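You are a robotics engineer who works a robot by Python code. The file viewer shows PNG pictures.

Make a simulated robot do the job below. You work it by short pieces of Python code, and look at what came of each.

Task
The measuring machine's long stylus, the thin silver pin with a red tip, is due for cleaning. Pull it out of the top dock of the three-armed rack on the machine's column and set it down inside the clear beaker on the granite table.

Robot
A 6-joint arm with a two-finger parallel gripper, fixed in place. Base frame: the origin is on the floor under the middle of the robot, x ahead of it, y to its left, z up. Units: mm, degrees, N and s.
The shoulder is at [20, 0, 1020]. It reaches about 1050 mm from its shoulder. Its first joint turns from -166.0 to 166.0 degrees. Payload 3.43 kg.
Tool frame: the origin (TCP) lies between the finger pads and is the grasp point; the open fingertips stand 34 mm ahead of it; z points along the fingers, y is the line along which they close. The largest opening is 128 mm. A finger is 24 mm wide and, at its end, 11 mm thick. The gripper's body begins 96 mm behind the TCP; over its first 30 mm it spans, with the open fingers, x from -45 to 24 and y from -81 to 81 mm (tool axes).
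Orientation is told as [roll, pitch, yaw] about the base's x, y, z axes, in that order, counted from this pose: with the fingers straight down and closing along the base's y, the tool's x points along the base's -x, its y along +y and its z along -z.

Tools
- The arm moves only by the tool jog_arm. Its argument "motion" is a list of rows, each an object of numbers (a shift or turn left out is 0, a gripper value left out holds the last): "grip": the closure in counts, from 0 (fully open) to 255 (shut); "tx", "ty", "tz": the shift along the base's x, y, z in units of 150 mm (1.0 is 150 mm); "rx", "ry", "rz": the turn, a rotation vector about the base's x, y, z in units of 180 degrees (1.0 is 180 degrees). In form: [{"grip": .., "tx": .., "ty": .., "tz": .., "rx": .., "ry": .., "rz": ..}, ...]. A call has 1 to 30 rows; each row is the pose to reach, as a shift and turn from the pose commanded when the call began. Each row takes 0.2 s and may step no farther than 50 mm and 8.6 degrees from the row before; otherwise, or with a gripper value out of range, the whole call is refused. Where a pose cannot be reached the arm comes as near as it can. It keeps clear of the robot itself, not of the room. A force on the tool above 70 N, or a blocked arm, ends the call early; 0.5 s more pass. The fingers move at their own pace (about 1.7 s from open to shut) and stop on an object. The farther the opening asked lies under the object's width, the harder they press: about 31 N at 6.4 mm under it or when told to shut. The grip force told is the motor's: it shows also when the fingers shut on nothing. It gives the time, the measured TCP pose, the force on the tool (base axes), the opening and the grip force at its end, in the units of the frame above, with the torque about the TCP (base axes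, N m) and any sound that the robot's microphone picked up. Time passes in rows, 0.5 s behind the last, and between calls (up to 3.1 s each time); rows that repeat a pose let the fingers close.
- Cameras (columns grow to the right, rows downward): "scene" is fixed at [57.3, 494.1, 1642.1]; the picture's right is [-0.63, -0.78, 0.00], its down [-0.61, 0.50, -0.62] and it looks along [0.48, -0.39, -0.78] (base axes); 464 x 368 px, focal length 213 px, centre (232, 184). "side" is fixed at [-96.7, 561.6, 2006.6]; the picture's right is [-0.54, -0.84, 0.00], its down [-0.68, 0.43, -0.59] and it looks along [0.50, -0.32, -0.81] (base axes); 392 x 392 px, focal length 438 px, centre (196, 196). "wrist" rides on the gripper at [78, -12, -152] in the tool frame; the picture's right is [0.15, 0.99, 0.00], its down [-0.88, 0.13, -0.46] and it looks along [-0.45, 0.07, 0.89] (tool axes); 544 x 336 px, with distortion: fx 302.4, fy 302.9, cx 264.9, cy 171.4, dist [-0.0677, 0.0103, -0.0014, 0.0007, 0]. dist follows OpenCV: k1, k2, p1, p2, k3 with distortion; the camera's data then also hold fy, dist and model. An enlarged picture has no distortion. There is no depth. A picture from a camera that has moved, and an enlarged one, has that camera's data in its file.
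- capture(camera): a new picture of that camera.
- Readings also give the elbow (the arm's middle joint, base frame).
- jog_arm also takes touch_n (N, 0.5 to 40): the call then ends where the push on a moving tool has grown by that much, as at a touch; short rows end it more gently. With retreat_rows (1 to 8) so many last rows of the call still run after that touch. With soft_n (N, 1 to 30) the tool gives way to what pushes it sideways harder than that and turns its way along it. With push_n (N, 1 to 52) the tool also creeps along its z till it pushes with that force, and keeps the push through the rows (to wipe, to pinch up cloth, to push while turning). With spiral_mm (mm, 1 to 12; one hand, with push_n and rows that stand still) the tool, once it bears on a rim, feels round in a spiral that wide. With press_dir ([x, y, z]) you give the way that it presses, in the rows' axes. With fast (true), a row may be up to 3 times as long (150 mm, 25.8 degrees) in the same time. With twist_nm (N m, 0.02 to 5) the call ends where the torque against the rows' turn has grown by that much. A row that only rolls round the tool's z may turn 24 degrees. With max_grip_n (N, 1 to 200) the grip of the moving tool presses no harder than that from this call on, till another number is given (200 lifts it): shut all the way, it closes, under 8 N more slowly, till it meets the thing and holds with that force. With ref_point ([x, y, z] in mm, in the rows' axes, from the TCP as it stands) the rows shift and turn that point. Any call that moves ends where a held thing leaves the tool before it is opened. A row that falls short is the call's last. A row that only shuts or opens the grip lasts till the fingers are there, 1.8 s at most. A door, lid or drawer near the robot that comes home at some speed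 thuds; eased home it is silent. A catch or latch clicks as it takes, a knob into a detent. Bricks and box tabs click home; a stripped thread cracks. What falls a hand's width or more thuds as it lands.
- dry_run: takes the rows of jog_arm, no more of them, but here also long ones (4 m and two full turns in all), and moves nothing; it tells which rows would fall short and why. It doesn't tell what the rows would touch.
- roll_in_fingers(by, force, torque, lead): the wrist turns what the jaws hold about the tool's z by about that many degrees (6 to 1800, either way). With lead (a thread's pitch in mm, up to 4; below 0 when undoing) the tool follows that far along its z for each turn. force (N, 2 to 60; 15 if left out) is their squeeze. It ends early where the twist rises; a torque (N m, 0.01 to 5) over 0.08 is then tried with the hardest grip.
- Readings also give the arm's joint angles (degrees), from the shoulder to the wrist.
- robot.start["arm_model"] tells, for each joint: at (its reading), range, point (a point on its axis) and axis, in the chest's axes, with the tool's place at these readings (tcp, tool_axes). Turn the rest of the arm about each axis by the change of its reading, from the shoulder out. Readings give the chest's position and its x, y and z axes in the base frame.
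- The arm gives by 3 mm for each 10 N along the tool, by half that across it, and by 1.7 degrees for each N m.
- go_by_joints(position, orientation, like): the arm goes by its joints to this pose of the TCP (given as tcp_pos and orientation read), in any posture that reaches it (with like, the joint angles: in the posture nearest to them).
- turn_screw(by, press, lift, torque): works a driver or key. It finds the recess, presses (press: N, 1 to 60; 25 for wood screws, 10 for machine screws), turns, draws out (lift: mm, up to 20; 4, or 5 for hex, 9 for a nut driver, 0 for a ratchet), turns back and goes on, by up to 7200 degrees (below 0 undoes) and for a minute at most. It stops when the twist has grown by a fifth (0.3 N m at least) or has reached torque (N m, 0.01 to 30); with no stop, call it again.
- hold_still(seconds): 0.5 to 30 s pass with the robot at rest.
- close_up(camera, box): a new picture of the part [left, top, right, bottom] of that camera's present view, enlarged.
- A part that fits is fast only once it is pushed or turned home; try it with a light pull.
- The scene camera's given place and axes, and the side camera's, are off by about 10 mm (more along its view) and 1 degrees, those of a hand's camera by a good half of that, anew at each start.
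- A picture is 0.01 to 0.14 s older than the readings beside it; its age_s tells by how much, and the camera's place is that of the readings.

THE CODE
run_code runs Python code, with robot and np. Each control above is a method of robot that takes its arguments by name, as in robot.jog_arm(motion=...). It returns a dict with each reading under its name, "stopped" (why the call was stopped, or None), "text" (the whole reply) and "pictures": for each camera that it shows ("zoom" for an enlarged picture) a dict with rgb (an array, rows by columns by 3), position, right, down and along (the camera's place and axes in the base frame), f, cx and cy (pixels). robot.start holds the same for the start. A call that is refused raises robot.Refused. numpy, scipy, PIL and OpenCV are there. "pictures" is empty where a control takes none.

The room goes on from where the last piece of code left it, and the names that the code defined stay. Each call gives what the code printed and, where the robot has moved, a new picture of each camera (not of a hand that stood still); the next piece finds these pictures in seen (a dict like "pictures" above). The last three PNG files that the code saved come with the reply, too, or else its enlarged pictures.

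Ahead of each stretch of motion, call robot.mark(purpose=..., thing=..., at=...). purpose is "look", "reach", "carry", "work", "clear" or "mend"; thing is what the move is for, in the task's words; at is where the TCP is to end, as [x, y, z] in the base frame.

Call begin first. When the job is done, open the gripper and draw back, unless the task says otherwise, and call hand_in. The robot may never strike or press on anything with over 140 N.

Request:
begin()

```text
The code runs in /workdir/runs/start0.
time: 0.0
tcp_pos: [330.6, -52.8, 1283.2]
orientation: [0.0, -0.2, -0.1]
contact_force: [-0.6, 0.0, 0.1]
torque: [0.0, 0.0, -0.01]
opening: 128.1
gripper_force: 0.0
joint angles: [9.7, -15.8, 0.0, 94.2, 0.0, 101.6, -9.6]
elbow: [-49.0, 11.6, 1412.3]
chest position: [0.3, -0.1, 1019.0]
chest axes: [[1.0, 0.0, -0.0001], [0.0, 1.0, 0.0], [0.0001, 0.0, 1.0]]
at 0 s; pictures: scene, wrist, side
```

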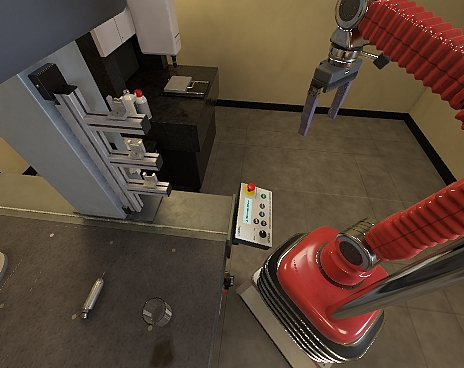

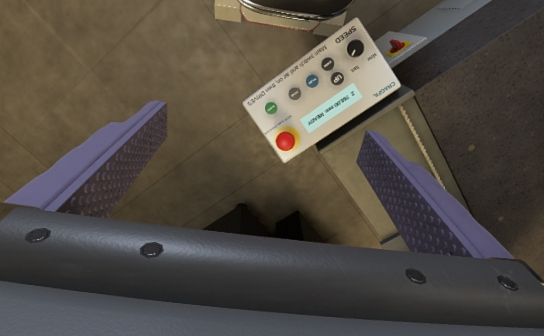

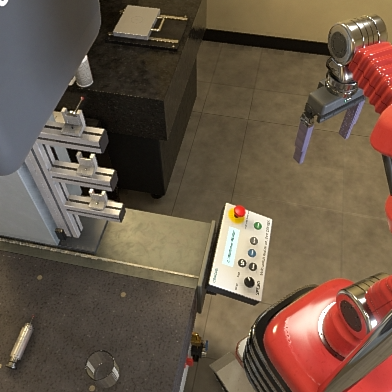

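```python
print(robot.start.keys())
print(robot.start['arm_model'])
for k,p in robot.start['pictures'].items():
    print(k,{a:(b if a!='rgb' else b.shape) for a,b in p.items()})
r1=robot.close_up(camera='side',box=[40,80,130,170])
r2=robot.close_up(camera='scene',box=[85,75,165,155])
r3=robot.close_up(camera='side',box=[20,80,170,250])
print(r1['text']);print(r2['text'])
```

```text
dict_keys(['stopped', 'text', 'time', 'tcp_pos', 'orientation', 'contact_force', 'torque', 'opening', 'gripper_force', 'joint angles', 'elbow', 'chest position', 'chest axes', 'pictures', 'arm_model'])
{'at': [9.7, -15.85, 0.0, 94.19, -0.01, 101.59, -9.57], 'range': [[-164.0, 164.0], [-84.0, 118.0], [0.0, 0.0], [2.0, 147.0], [-164.0, 164.0], [-115.0, 115.0], [-172.0, 172.0]], 'point': [[19.9, 0.0, -173.5], [19.9, 0.0, 1.5], [-12.3, 5.5, 116.4], [-49.4, 11.8, 395.7], [66.7, -8.0, 460.9], [330.3, -53.1, 516.1], [330.4, -53.1, 446.1]], 'axis': [[0.0001, 0.0, -1.0], [0.1685, 0.9857, 0.0], [0.0, 0.0, 0.0], [0.1685, 0.9857, 0.0], [0.9653, -0.165, 0.2022], [0.1685, 0.9857, -0.0001], [0.0013, -0.0003, -1.0]], 'slides': [False, False, False, False, False, False, False], 'tcp': [330.6, -53.2, 265.1], 'tool_axes': [[-1.0, 0.0022, -0.0013], [0.0022, 1.0, -0.0003], [0.0013, -0.0003, -1.0]]}
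scene {'position': array([  57.3,  494.1, 1642.1]), 'right': array([-0.6315, -0.7754,  0.    ]), 'down': array([-0.6078,  0.4951, -0.6209]), 'along': array([ 0.4814, -0.3921, -0.7839]), 'f': 212.7, 'cx': 232.0, 'cy': 184.0, 'age_s': 0.048, 'rgb': (368, 464, 3)}
wrist {'position': array([ 251.7,  -64.4, 1434.1]), 'right': array([-1.435e-01,  9.896e-01, -5.000e-04]), 'down': array([0.8791, 0.1277, 0.4592]), 'along': array([ 0.4545,  0.0654, -0.8884]), 'f': 302.4, 'cx': 264.9, 'cy': 171.4, 'fy': 302.9, 'dist': array([-0.0677,  0.0103, -0.0014,  0.0007,  0.    ]), 'model': 'radial', 'age_s': 0.051, 'rgb': (336, 544, 3)}
side {'position': array([ -96.7,  561.6, 2006.6]), 'right': array([-0.5365, -0.8439,  0.    ]), 'down': array([-0.682 ,  0.4336, -0.5889]), 'along': array([ 0.497 , -0.316 , -0.8082]), 'f': 438.0, 'cx': 196.0, 'cy': 196.0, 'age_s': 0.038, 'rgb': (392, 392, 3)}
4.36 times; it has an f, cx and cy of its own
4.60 times; it has an f, cx and cy of its own
at 0 s; pictures: 002_zoom.png, 003_zoom.png, 004_zoom.png
```

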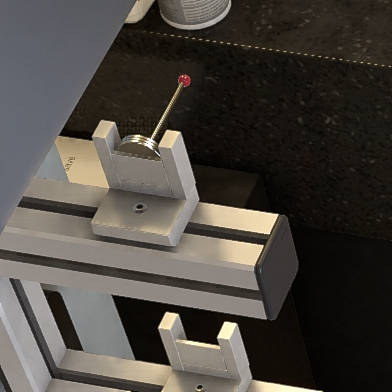

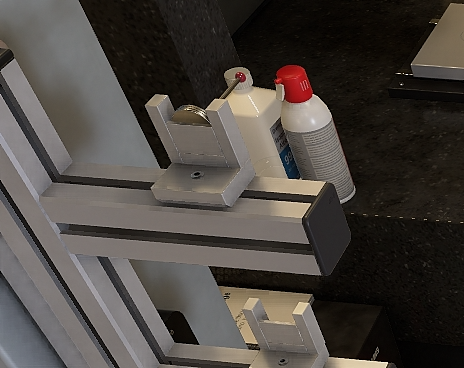

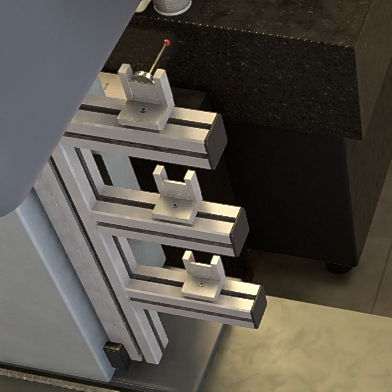

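```python
from PIL import Image
def zoom(cam,box,name,s=2):
    r=robot.close_up(camera=cam,box=box); p=r['pictures']['zoom']
    im=Image.fromarray(p['rgb']); im=im.resize((im.width*s,im.height*s),Image.LANCZOS); im.save(name+'.png')
    p=dict(p); p['s']=s
    return p
def ray(p,u,v):
    s=p.get('s',1)
    u=(u+0.5)/s-0.5; v=(v+0.5)/s-0.5
    d=np.array(p['along'])+np.array(p['right'])*(u-p['cx'])/p['f']+np.array(p['down'])*(v-p['cy'])/p.get('fy',p['f'])
    return np.array(p['position'],float),d/np.linalg.norm(d)
def tri(*rays):
    A=np.zeros((3,3));b=np.zeros(3)
    for o,d in rays:
        M=np.eye(3)-np.outer(d,d);A+=M;b+=M@o
    x=np.linalg.solve(A,b)
    return x,[round(float(np.linalg.norm((np.eye(3)-np.outer(d,d))@(x-o))),1) for o,d in rays]
zs=zoom('side',[50,88,102,140],'zs')
zc=zoom('scene',[100,82,140,114],'zc')
for p in (zs,zc): print({a:(b if a!='rgb' else b.shape) for a,b in p.items()})
```

```text
{'position': array([ -96.7,  561.6, 2006.6]), 'right': array([-0.5365, -0.8439,  0.    ]), 'down': array([-0.682 ,  0.4336, -0.5889]), 'along': array([ 0.497 , -0.316 , -0.8082]), 'f': 3301.7, 'cx': 1100.6, 'cy': 814.2, 'age_s': 0.038, 'rgb': (392, 392, 3), 's': 2}
{'position': array([  57.3,  494.1, 1642.1]), 'right': array([-0.6315, -0.7754,  0.    ]), 'down': array([-0.6078,  0.4951, -0.6209]), 'along': array([ 0.4814, -0.3921, -0.7839]), 'f': 2445.9, 'cx': 1520.0, 'cy': 1173.0, 'age_s': 0.048, 'rgb': (368, 464, 3), 's': 2}
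at 0 s; pictures: zs.png, zc.png
```

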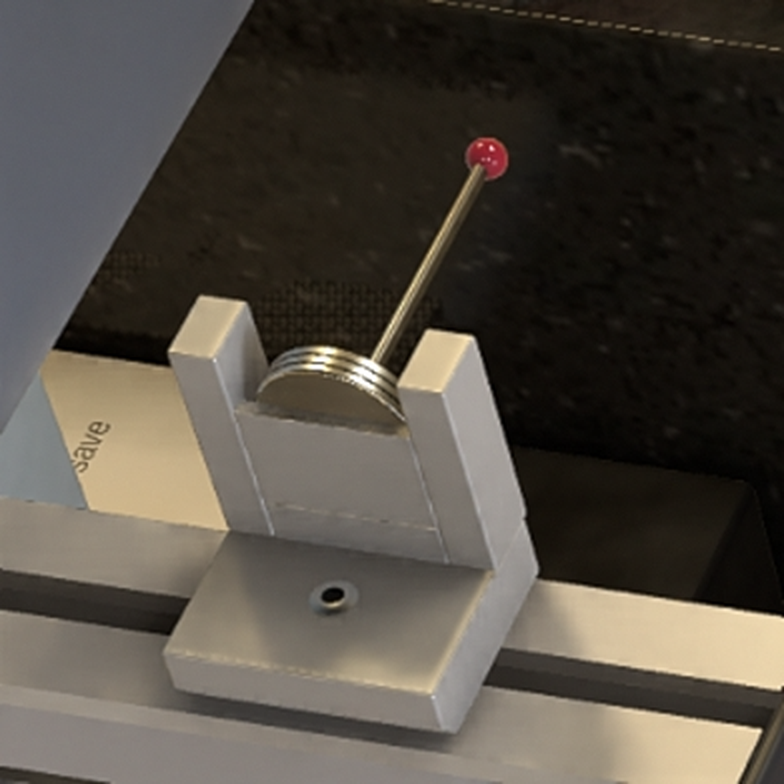

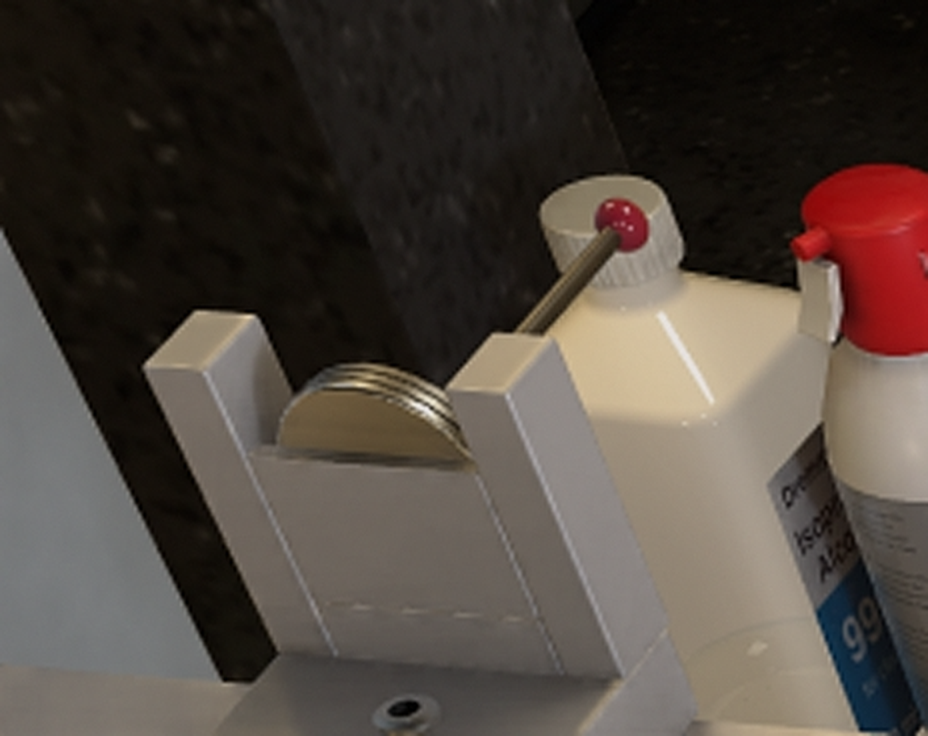

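```python
np.set_printoptions(precision=1,suppress=True)
pts={'ball':((487,158),(622,224)),
'Lpost_nl':((169,352),(146,366)),'Lpost_nr':((216,358),(207,371)),'Lpost_fl':((199,296),(194,311)),'Lpost_fr':((245,301),(255,316)),
'Rpost_nl':((397,384),(446,388)),'Rpost_nr':((443,391),(507,392)),'Rpost_fl':((427,329),(493,333)),'Rpost_fr':((472,336),(553,338)),
'screw':((333,596),(404,709)),'base_r':((494,571),(621,679)),'base_l':((231,531),(277,654))}
for k,(a,b) in pts.items():
    print(k,*tri(ray(zs,*a),ray(zc,*b)))
bs=zoom('side',[70,330,132,392],'bs')
bc=zoom('scene',[125,288,190,340],'bc')
```

```text
ball [ 680.6  366.6 1338.8] [4.2, 4.2]
Lpost_nl [ 647.5  426.4 1356.2] [4.0, 4.0]
Lpost_nr [ 643.1  421.3 1355.9] [3.8, 3.8]
Lpost_fl [ 656.1  418.2 1356.1] [4.0, 4.0]
Lpost_fr [ 652.4  413.  1355.3] [3.9, 3.9]
Rpost_nl [ 625.   401.8 1355.1] [3.6, 3.6]
Rpost_nr [ 620.2  396.9 1355. ] [3.6, 3.6]
Rpost_fl [ 633.2  393.5 1355. ] [3.7, 3.7]
Rpost_fr [ 628.7  388.6 1354.7] [3.7, 3.7]
screw [ 625.2  419.8 1322.6] [3.2, 3.2]
base_r [ 619.3  397.7 1320.6] [3.2, 3.2]
base_l [ 646.5  426.9 1321.9] [3.3, 3.3]
at 0 s; pictures: bs.png, bc.png
```

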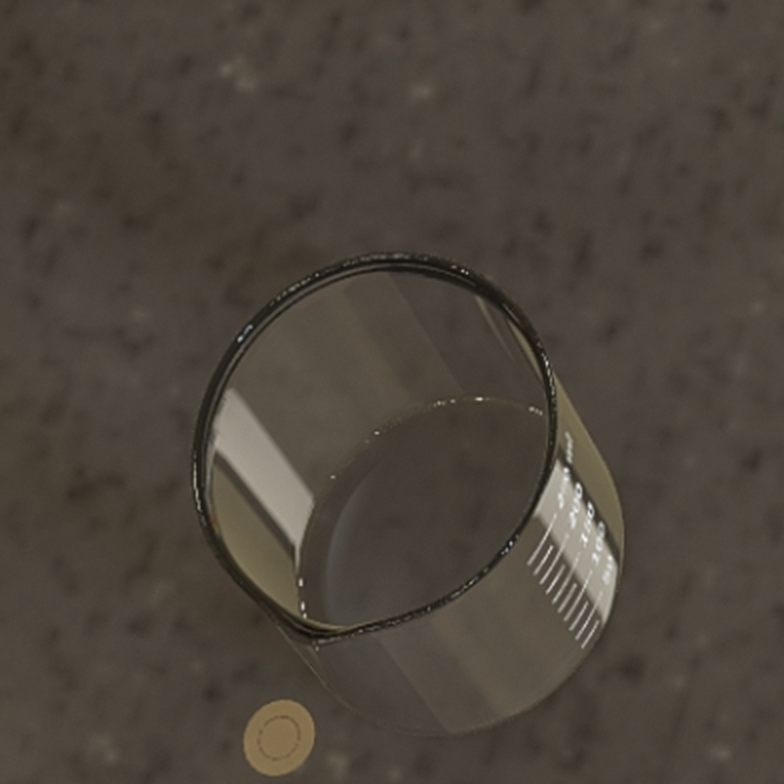

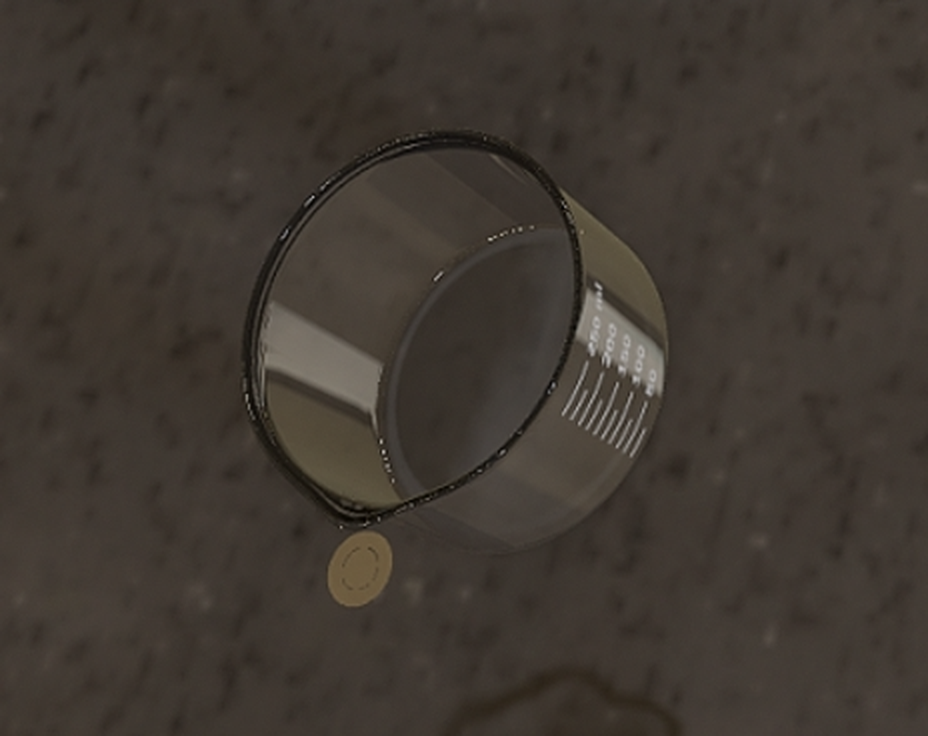

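```python
print('insert',*tri(ray(bs,279,737),ray(bc,360,568)))
print('spout',*tri(ray(bs,316,640),ray(bc,345,524)))
print('rimc',*tri(ray(bs,375,440),ray(bc,412,320)))
print('botc',*tri(ray(bs,461,566),ray(bc,523,390)))
a1=zoom('scene',[0,0,232,184],'a1')
a2=zoom('scene',[0,150,275,368],'a2')
a3=zoom('side',[0,0,260,260],'a3')
```

```text
insert [244.  640.4 904.5] [4.9, 4.9]
spout [229.1 622.2 990.9] [5.2, 5.2]
rimc [251.6 598.5 993.8] [3.5, 3.5]
botc [247.4 597.8 921.2] [4.2, 4.2]
at 0 s; pictures: a1.png, a2.png, a3.png
```

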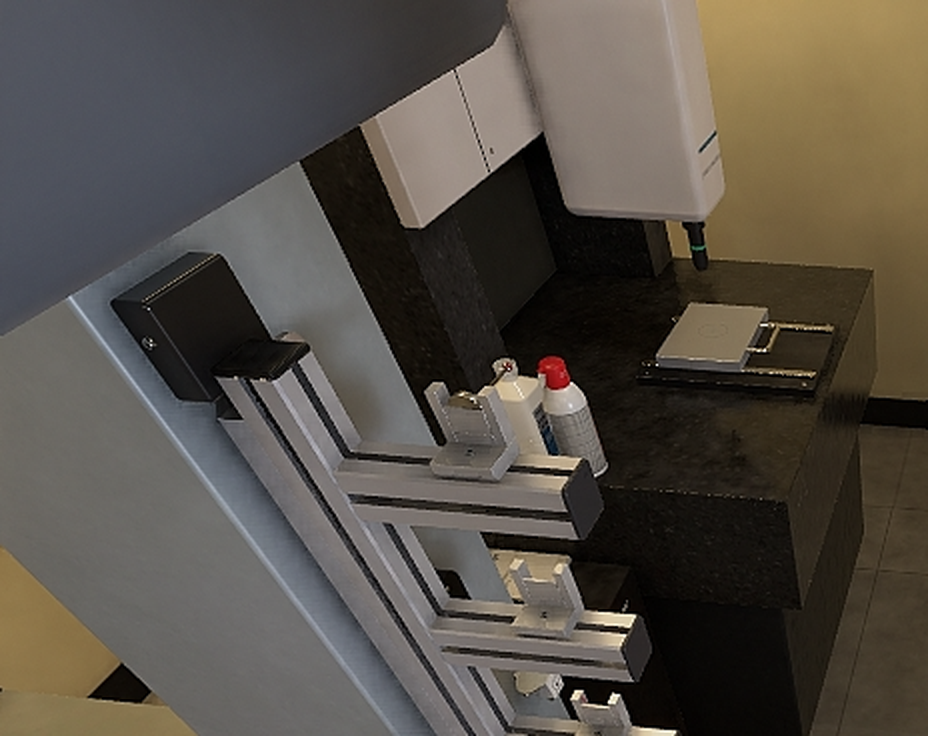

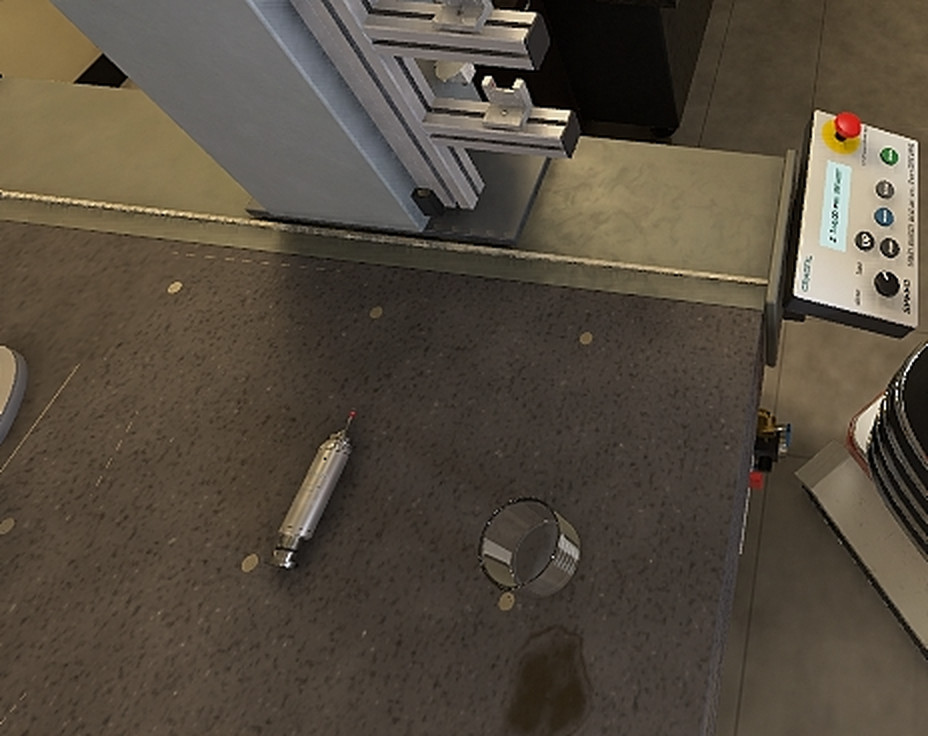

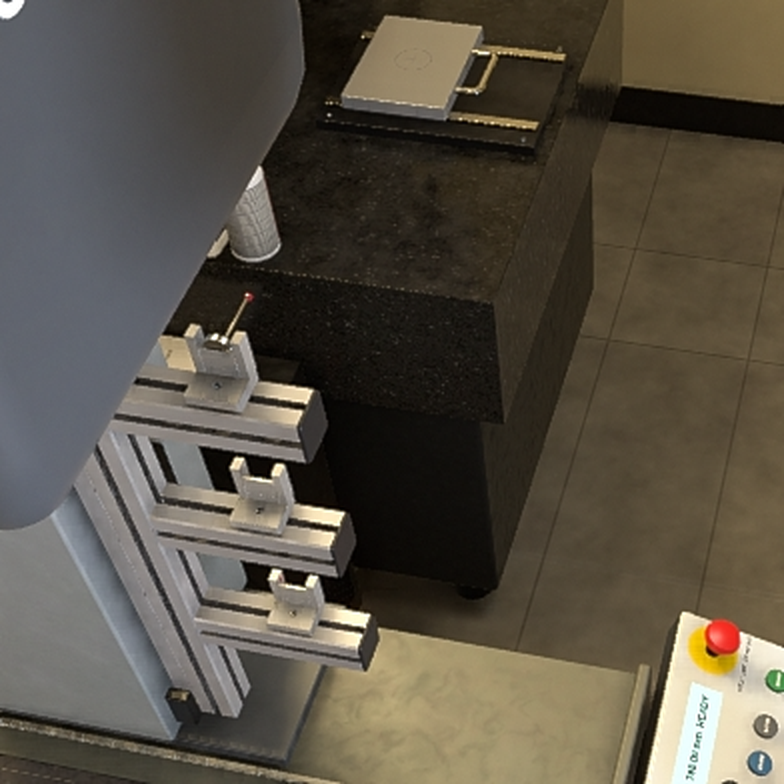

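```python
d1=zoom('side',[66,142,116,192],'d1')
d2=zoom('side',[76,178,126,228],'d2')
d3=zoom('scene',[112,130,182,195],'d3')
```

```text
at 0 s; pictures: d1.png, d2.png, d3.png
```

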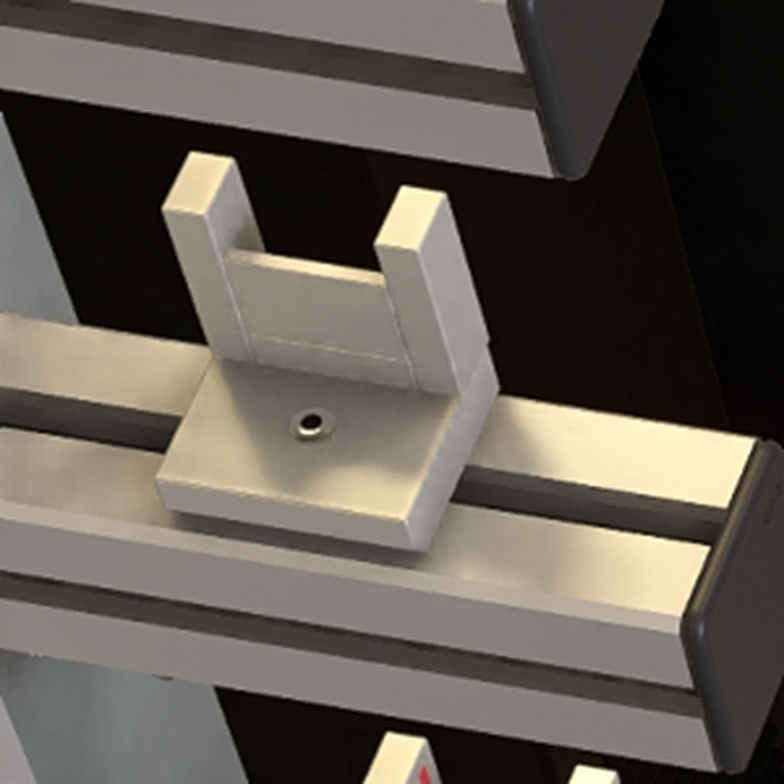

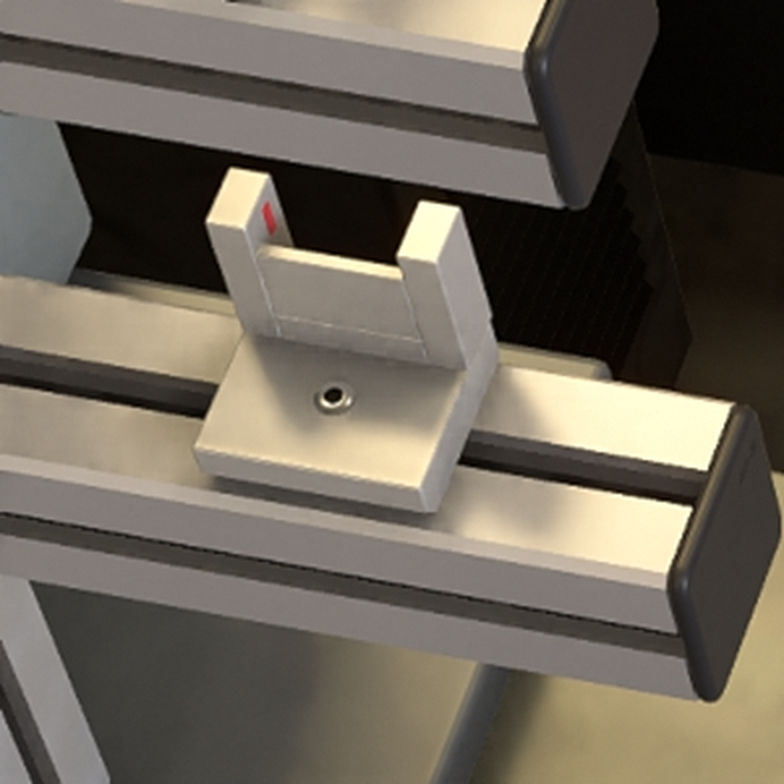

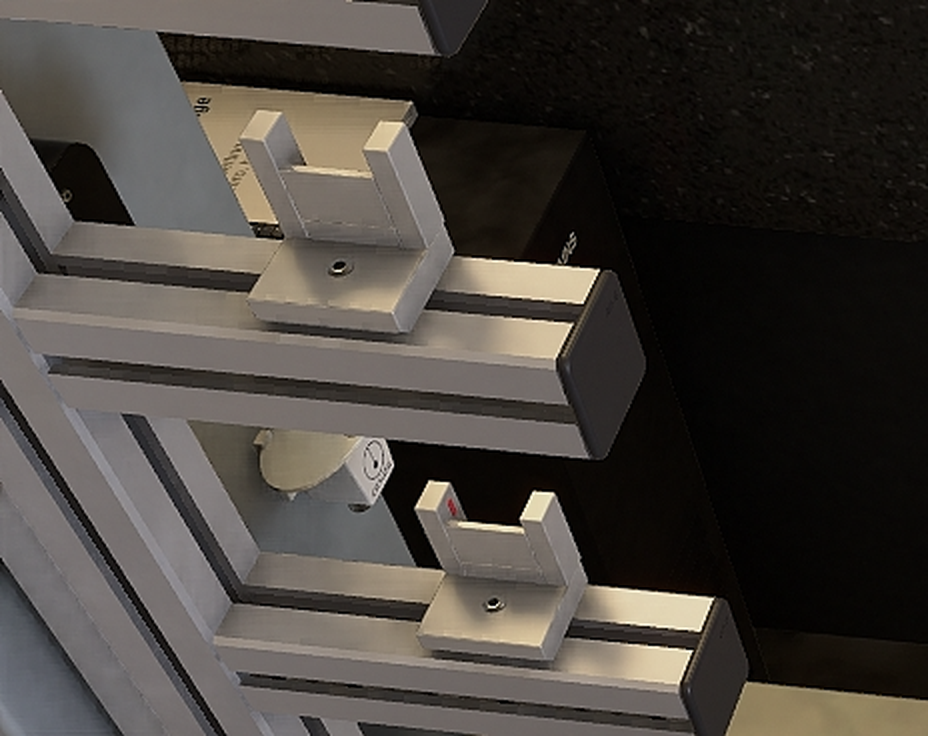

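```python
g1=zoom('side',[285,90,370,175],'g1')
g2=zoom('scene',[280,70,368,140],'g2')
g3=zoom('wrist',[100,60,420,258],'g3')
```

```text
at 0 s; pictures: g1.png, g2.png, g3.png
```

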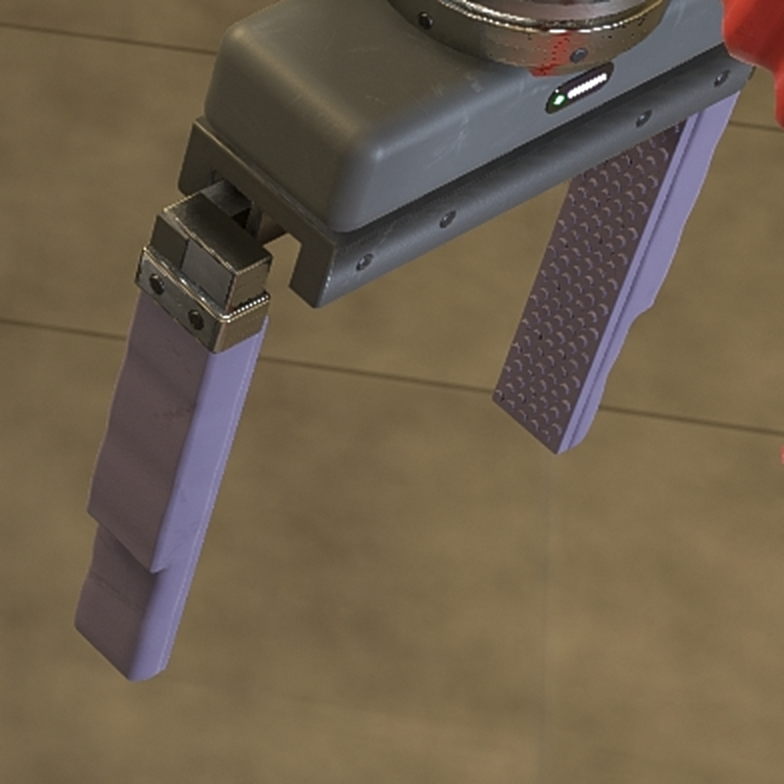

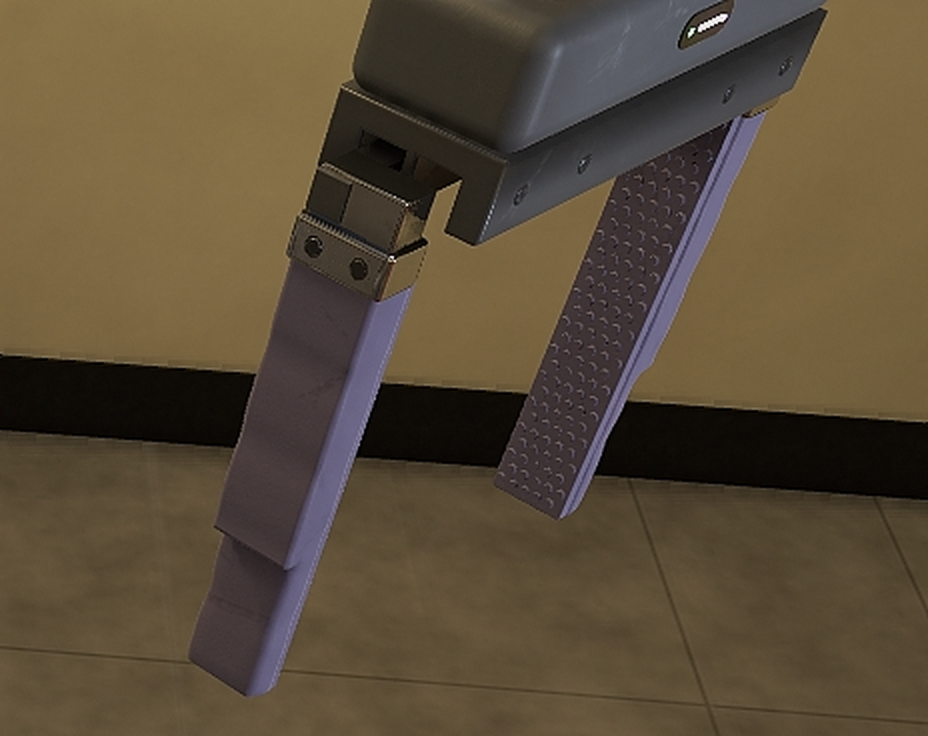

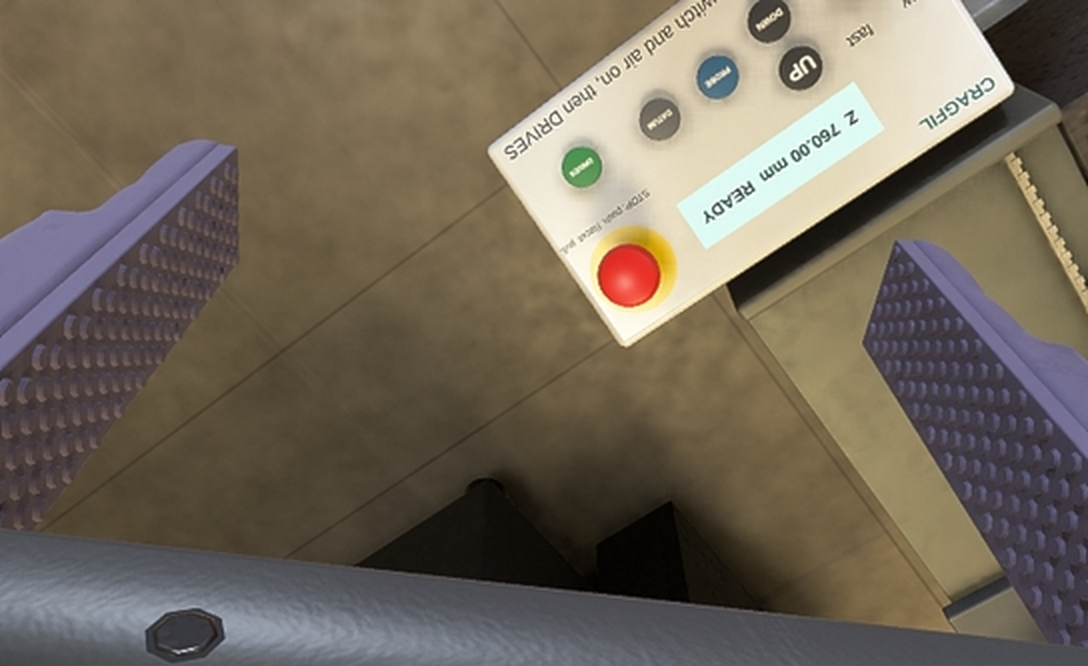

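```python
p1=zoom('side',[190,195,300,305],'p1')
p2=zoom('scene',[205,178,297,251],'p2')
p3=zoom('wrist',[200,10,460,170],'p3')
```

```text
at 0 s; pictures: p1.png, p2.png, p3.png
```

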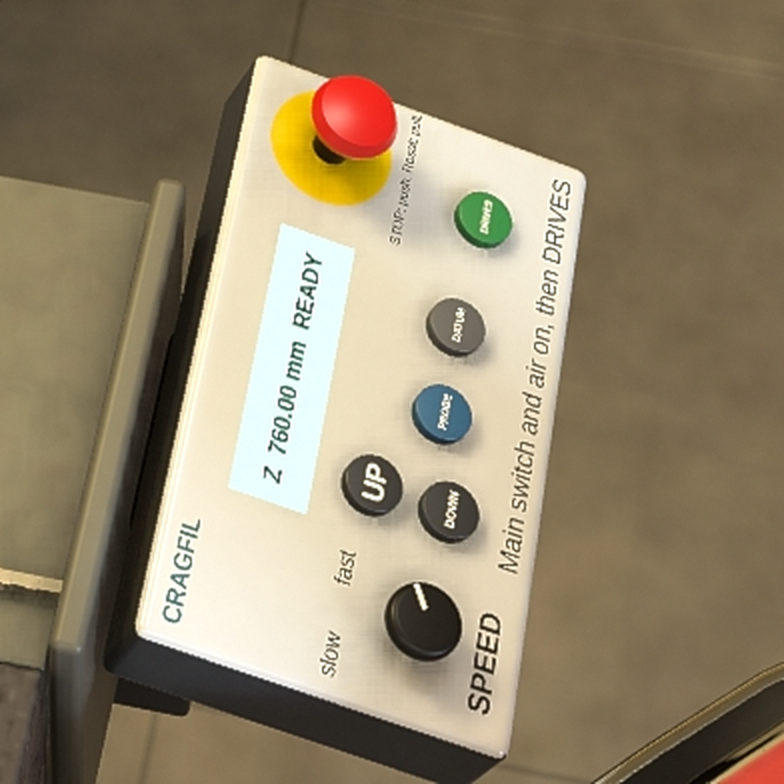

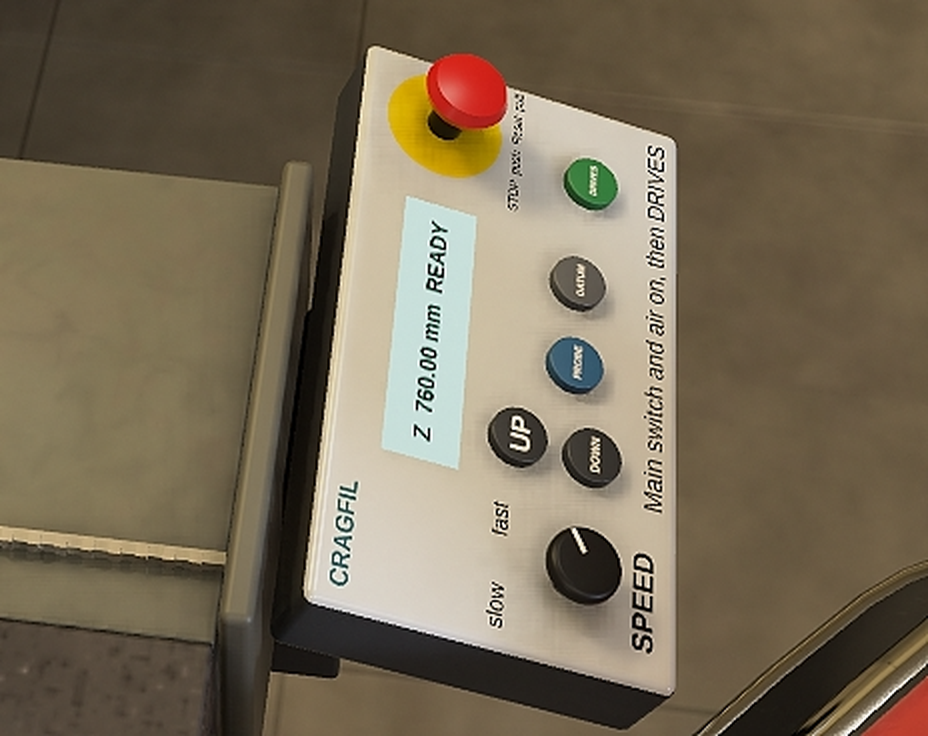

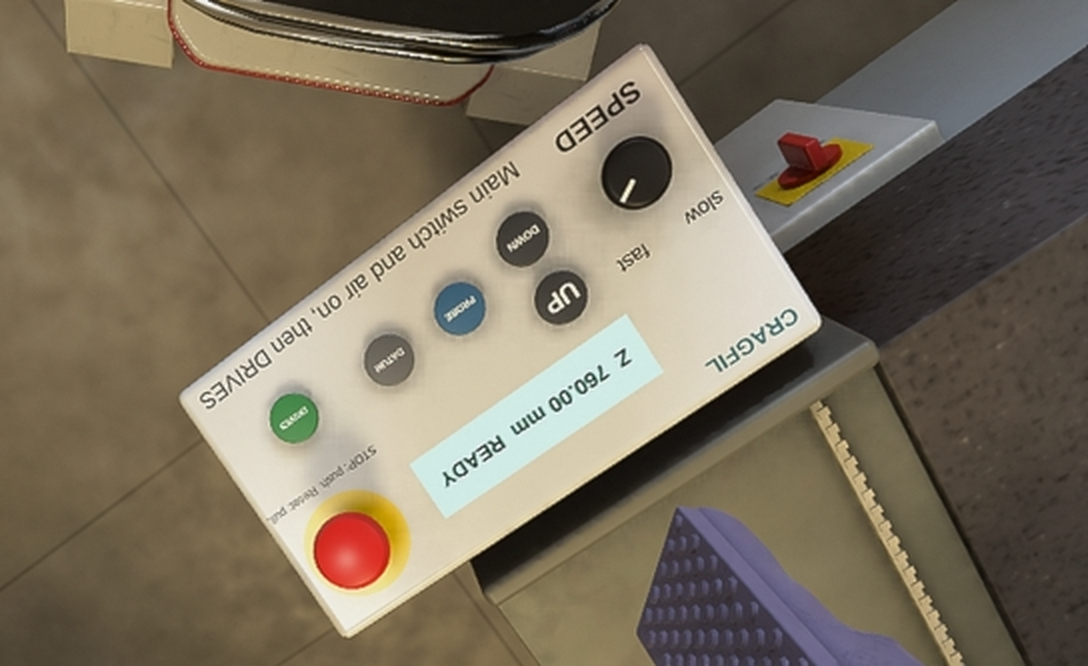

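```python
from scipy.spatial.transform import Rotation as Rot
from scipy.optimize import least_squares
R0=np.diag([-1.,1,-1])
def toolR(o): return Rot.from_euler('xyz',o,degrees=True).as_matrix()@R0
def rpy(R): return Rot.from_matrix(R@R0.T).as_euler('xyz',degrees=True)
for p in (zs,bs,a3,d1,d2,g1,p1): p['cam']='side'
for p in (zc,bc,a1,a2,d3,g2,p2): p['cam']='scene'
for p in (g3,p3): p['cam']='wrist'
_z=zoom
def zoom(cam,box,name,s=2):
    p=_z(cam,box,name,s); p['cam']=cam; return p
corr={c:np.zeros(6) for c in ('side','scene','wrist')}
def campose(p,c=None):
    c=(c or corr)[p['cam']]
    R=np.array([p['right'],p['down'],p['along']]).T
    U,_,Vt=np.linalg.svd(R);R=U@Vt
    return np.array(p['position'])+R@c[:3], R@Rot.from_rotvec(np.radians(c[3:])).as_matrix()
def proj(p,X,c=None):
    o,R=campose(p,c); q=(np.asarray(X)-o)@R; s=p.get('s',1)
    return np.stack([(q[...,0]/q[...,2]*p['f']+p['cx'])*s,(q[...,1]/q[...,2]*p.get('fy',p['f'])+p['cy'])*s],-1)
def ray(p,u,v):
    o,R=campose(p); s=p.get('s',1)
    d=R@np.array([(u/s-p['cx'])/p['f'],(v/s-p['cy'])/p.get('fy',p['f']),1]); return o,d/np.linalg.norm(d)
def onz(p,u,v,z):
    o,d=ray(p,u,v); return o+d*(z-o[2])/d[2]
T0=np.array(robot.start['tcp_pos']);Rt0=toolR(robot.start['orientation'])
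obs={k:[(zs,a),(zc,b)] for k,(a,b) in pts.items()}
obs.update({'insert':[(bs,(279,737)),(bc,(360,568))],'spout':[(bs,(316,640)),(bc,(345,524))],
'screw2':[(d1,(312,422)),(d3,(339,267))],'screw3':[(d2,(333,395)),(d3,(493,604))],
'disp1':[(p1,(282,223)),(p2,(406,196)),(p3,(446,518))],'disp2':[(p1,(355,248)),(p2,(476,216)),(p3,(410,465))],
'disp3':[(p1,(306,515)),(p2,(458,470)),(p3,(627,314))],'disp4':[(p1,(229,488)),(p2,(382,448)),(p3,(664,371))],
'green':[(p1,(485,218)),(p2,(593,182)),(p3,(294,419))],'down':[(p1,(451,511)),(p2,(595,456)),(p3,(523,238))],
'fA':[(g1,(493,399)),(g2,(494,485)),(g3,(239,262))],'fB':[(g1,(558,454)),(g2,(559,519)),(g3,(237,146))],
'fC':[(g3,(896,240))],'fD':[(g3,(863,342))],'gs':[(g1,(643,118)),(g2,(728,93)),(g3,(185,634))]})
known={'fA':T0+Rt0@[-12,-64,34],'fB':T0+Rt0@[12,-64,34],'fC':T0+Rt0@[12,64,34],'fD':T0+Rt0@[-12,64,34]}
def ba(extra=None):
    names=list(obs); cams=list(corr)
    X0=[known[k] if k in known else tri(*[ray(p,*uv) for p,uv in obs[k]])[0] for k in names]
    def un(x): return {c:x[6*i:6*i+6] for i,c in enumerate(cams)},dict(zip(names,x[18:].reshape(-1,3)))
    def res(x):
        c,X=un(x);r=[]
        for k in names:
            for p,uv in obs[k]:
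                dist=np.linalg.norm(X[k]-p['position'])
                sg=np.hypot(1.5,(0.3 if p['cam']=='wrist' else 0.1)*p['f']*p['s']/dist)
                r+=list((proj(p,X[k],c)-uv)/sg)
            if k in known: r+=list((X[k]-known[k])/0.7)
        for n in cams: r+=list(c[n]/(np.array([6,6,10,.6,.6,.6])*(0.55 if n=='wrist' else 1)))
        r+=list((X['screw']-X['screw2'])[:2]/0.5)+list((X['screw']-X['screw3'])[:2]/0.5)
        if extra: r+=list(extra(X))
        return np.array(r)
    s=least_squares(res,np.concatenate([np.concatenate([corr[c] for c in cams]),np.ravel(X0)]))
    c,X=un(s.x); corr.update(c)
    sd=np.sqrt(np.diag(np.linalg.inv(s.jac.T@s.jac)))[18:].reshape(-1,3)
    print('cost',s.cost,len(s.fun)); 
    for n in cams: print(n,np.round(c[n],2).tolist())
    for k,e in zip(names,sd): print(k,X[k],e)
    return X
X=ba()
```

```text
cost 21.3482659956661 156
side [0.65, -6.25, 5.85, -0.28, -0.1, 0.44]
scene [0.26, 0.04, 9.92, 0.7, -0.22, -1.35]
wrist [-1.3, 9.02, 3.65, -0.48, 0.2, 0.25]
ball [ 686.   366.7 1335.5] [3.1 3.2 1.9]
Lpost_nl [ 656.6  425.6 1349.9] [3.1 3.4 1.9]
Lpost_nr [ 652.   420.6 1349.8] [3.1 3.4 1.9]
Lpost_fl [ 664.8  417.7 1350.2] [3.1 3.4 1.9]
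Lpost_fr [ 660.7  412.5 1349.7] [3.1 3.4 1.9]
Rpost_nl [ 633.   401.  1349.7] [2.9 3.3 1.8]
Rpost_nr [ 628.   396.1 1349.8] [2.9 3.2 1.8]
Rpost_fl [ 640.7  392.9 1350.1] [3.  3.2 1.8]
Rpost_fr [ 636.   388.  1349.9] [2.9 3.2 1.8]
screw [ 634.3  418.7 1316.2] [3.  3.4 1.9]
base_r [ 626.7  396.8 1315.6] [3.  3.2 1.9]
base_l [ 655.2  426.2 1315.7] [3.1 3.4 2. ]
insert [277.3 648.3 797.2] [4.2 4.3 7.1]
spout [258.7 627.6 900.2] [3.8 4.1 5.7]
screw2 [ 634.4  418.6 1172.8] [3.1 3.4 2.4]
screw3 [ 634.4  418.6 1025.3] [3.1 3.4 3.3]
disp1 [482.4  68.7 805.3] [2.4 1.8 4.7]
disp2 [458.3  44.7 795.3] [2.3 1.8 4.7]
disp3 [362.1 140.5 794.8] [2.1 1.8 4.4]
disp4 [386.2 164.3 805.9] [2.1 1.8 4.4]
green [445.3 -21.5 781.2] [2.3 1.9 4.8]
down [335.   81.4 780.2] [2.  1.7 4.4]
fA [ 342.1 -117.1 1248.9] [0.5 0.5 0.6]
fB [ 318.7 -117.2 1249.2] [0.5 0.5 0.6]
fC [ 319.2   11.6 1249.4] [0.5 0.5 0.7]
fD [ 342.4   11.6 1249.2] [0.5 0.5 0.7]
gs [ 307.7  -81.3 1387.8] [0.8 0.9 1. ]
at 0 s; pictures: none, as the robot has not moved
```

```python
t1=zoom('side',[0,250,142,392],'t1')
t2=zoom('scene',[60,230,200,341],'t2')
```

```text
at 0 s; pictures: t1.png, t2.png
```

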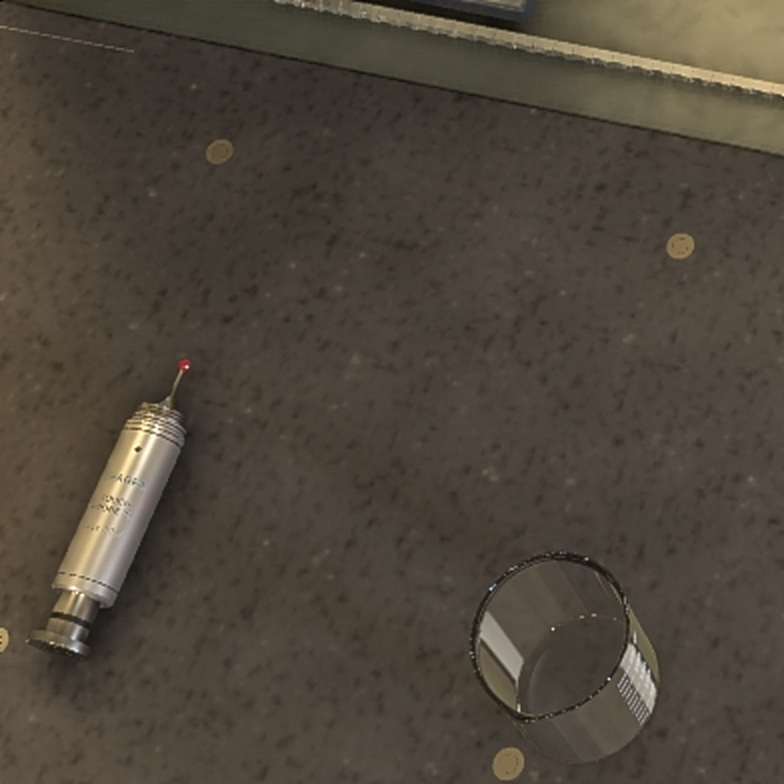

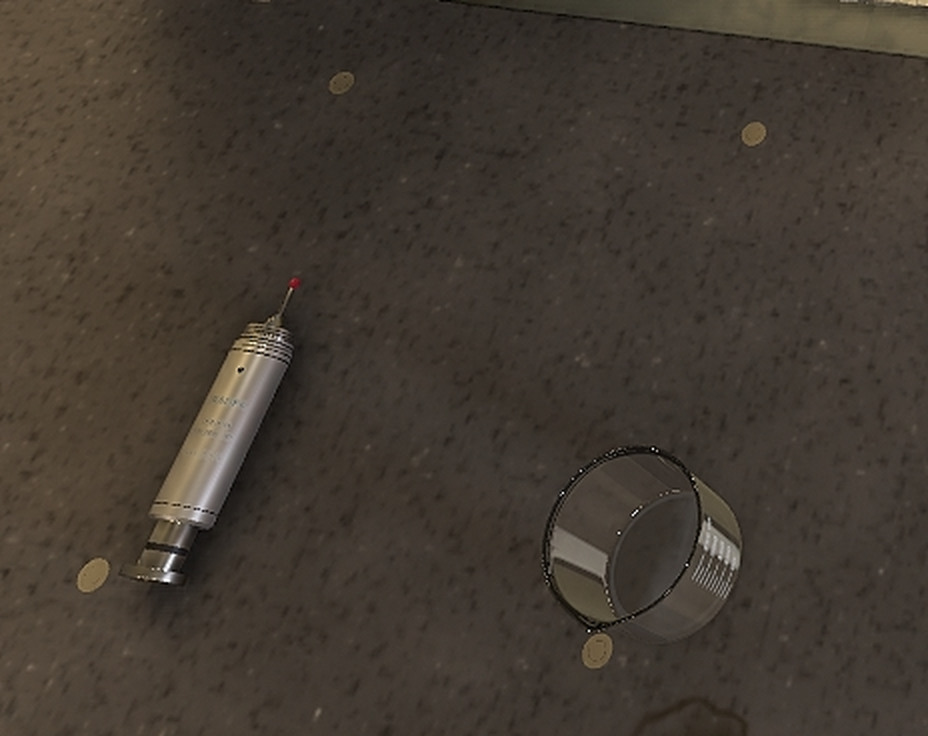

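```python
f1=zoom('side',[100,0,330,230],'f1',3)
f2=zoom('scene',[150,55,330,198],'f2',3)
```

```text
at 0 s; pictures: f1.png, f2.png
```

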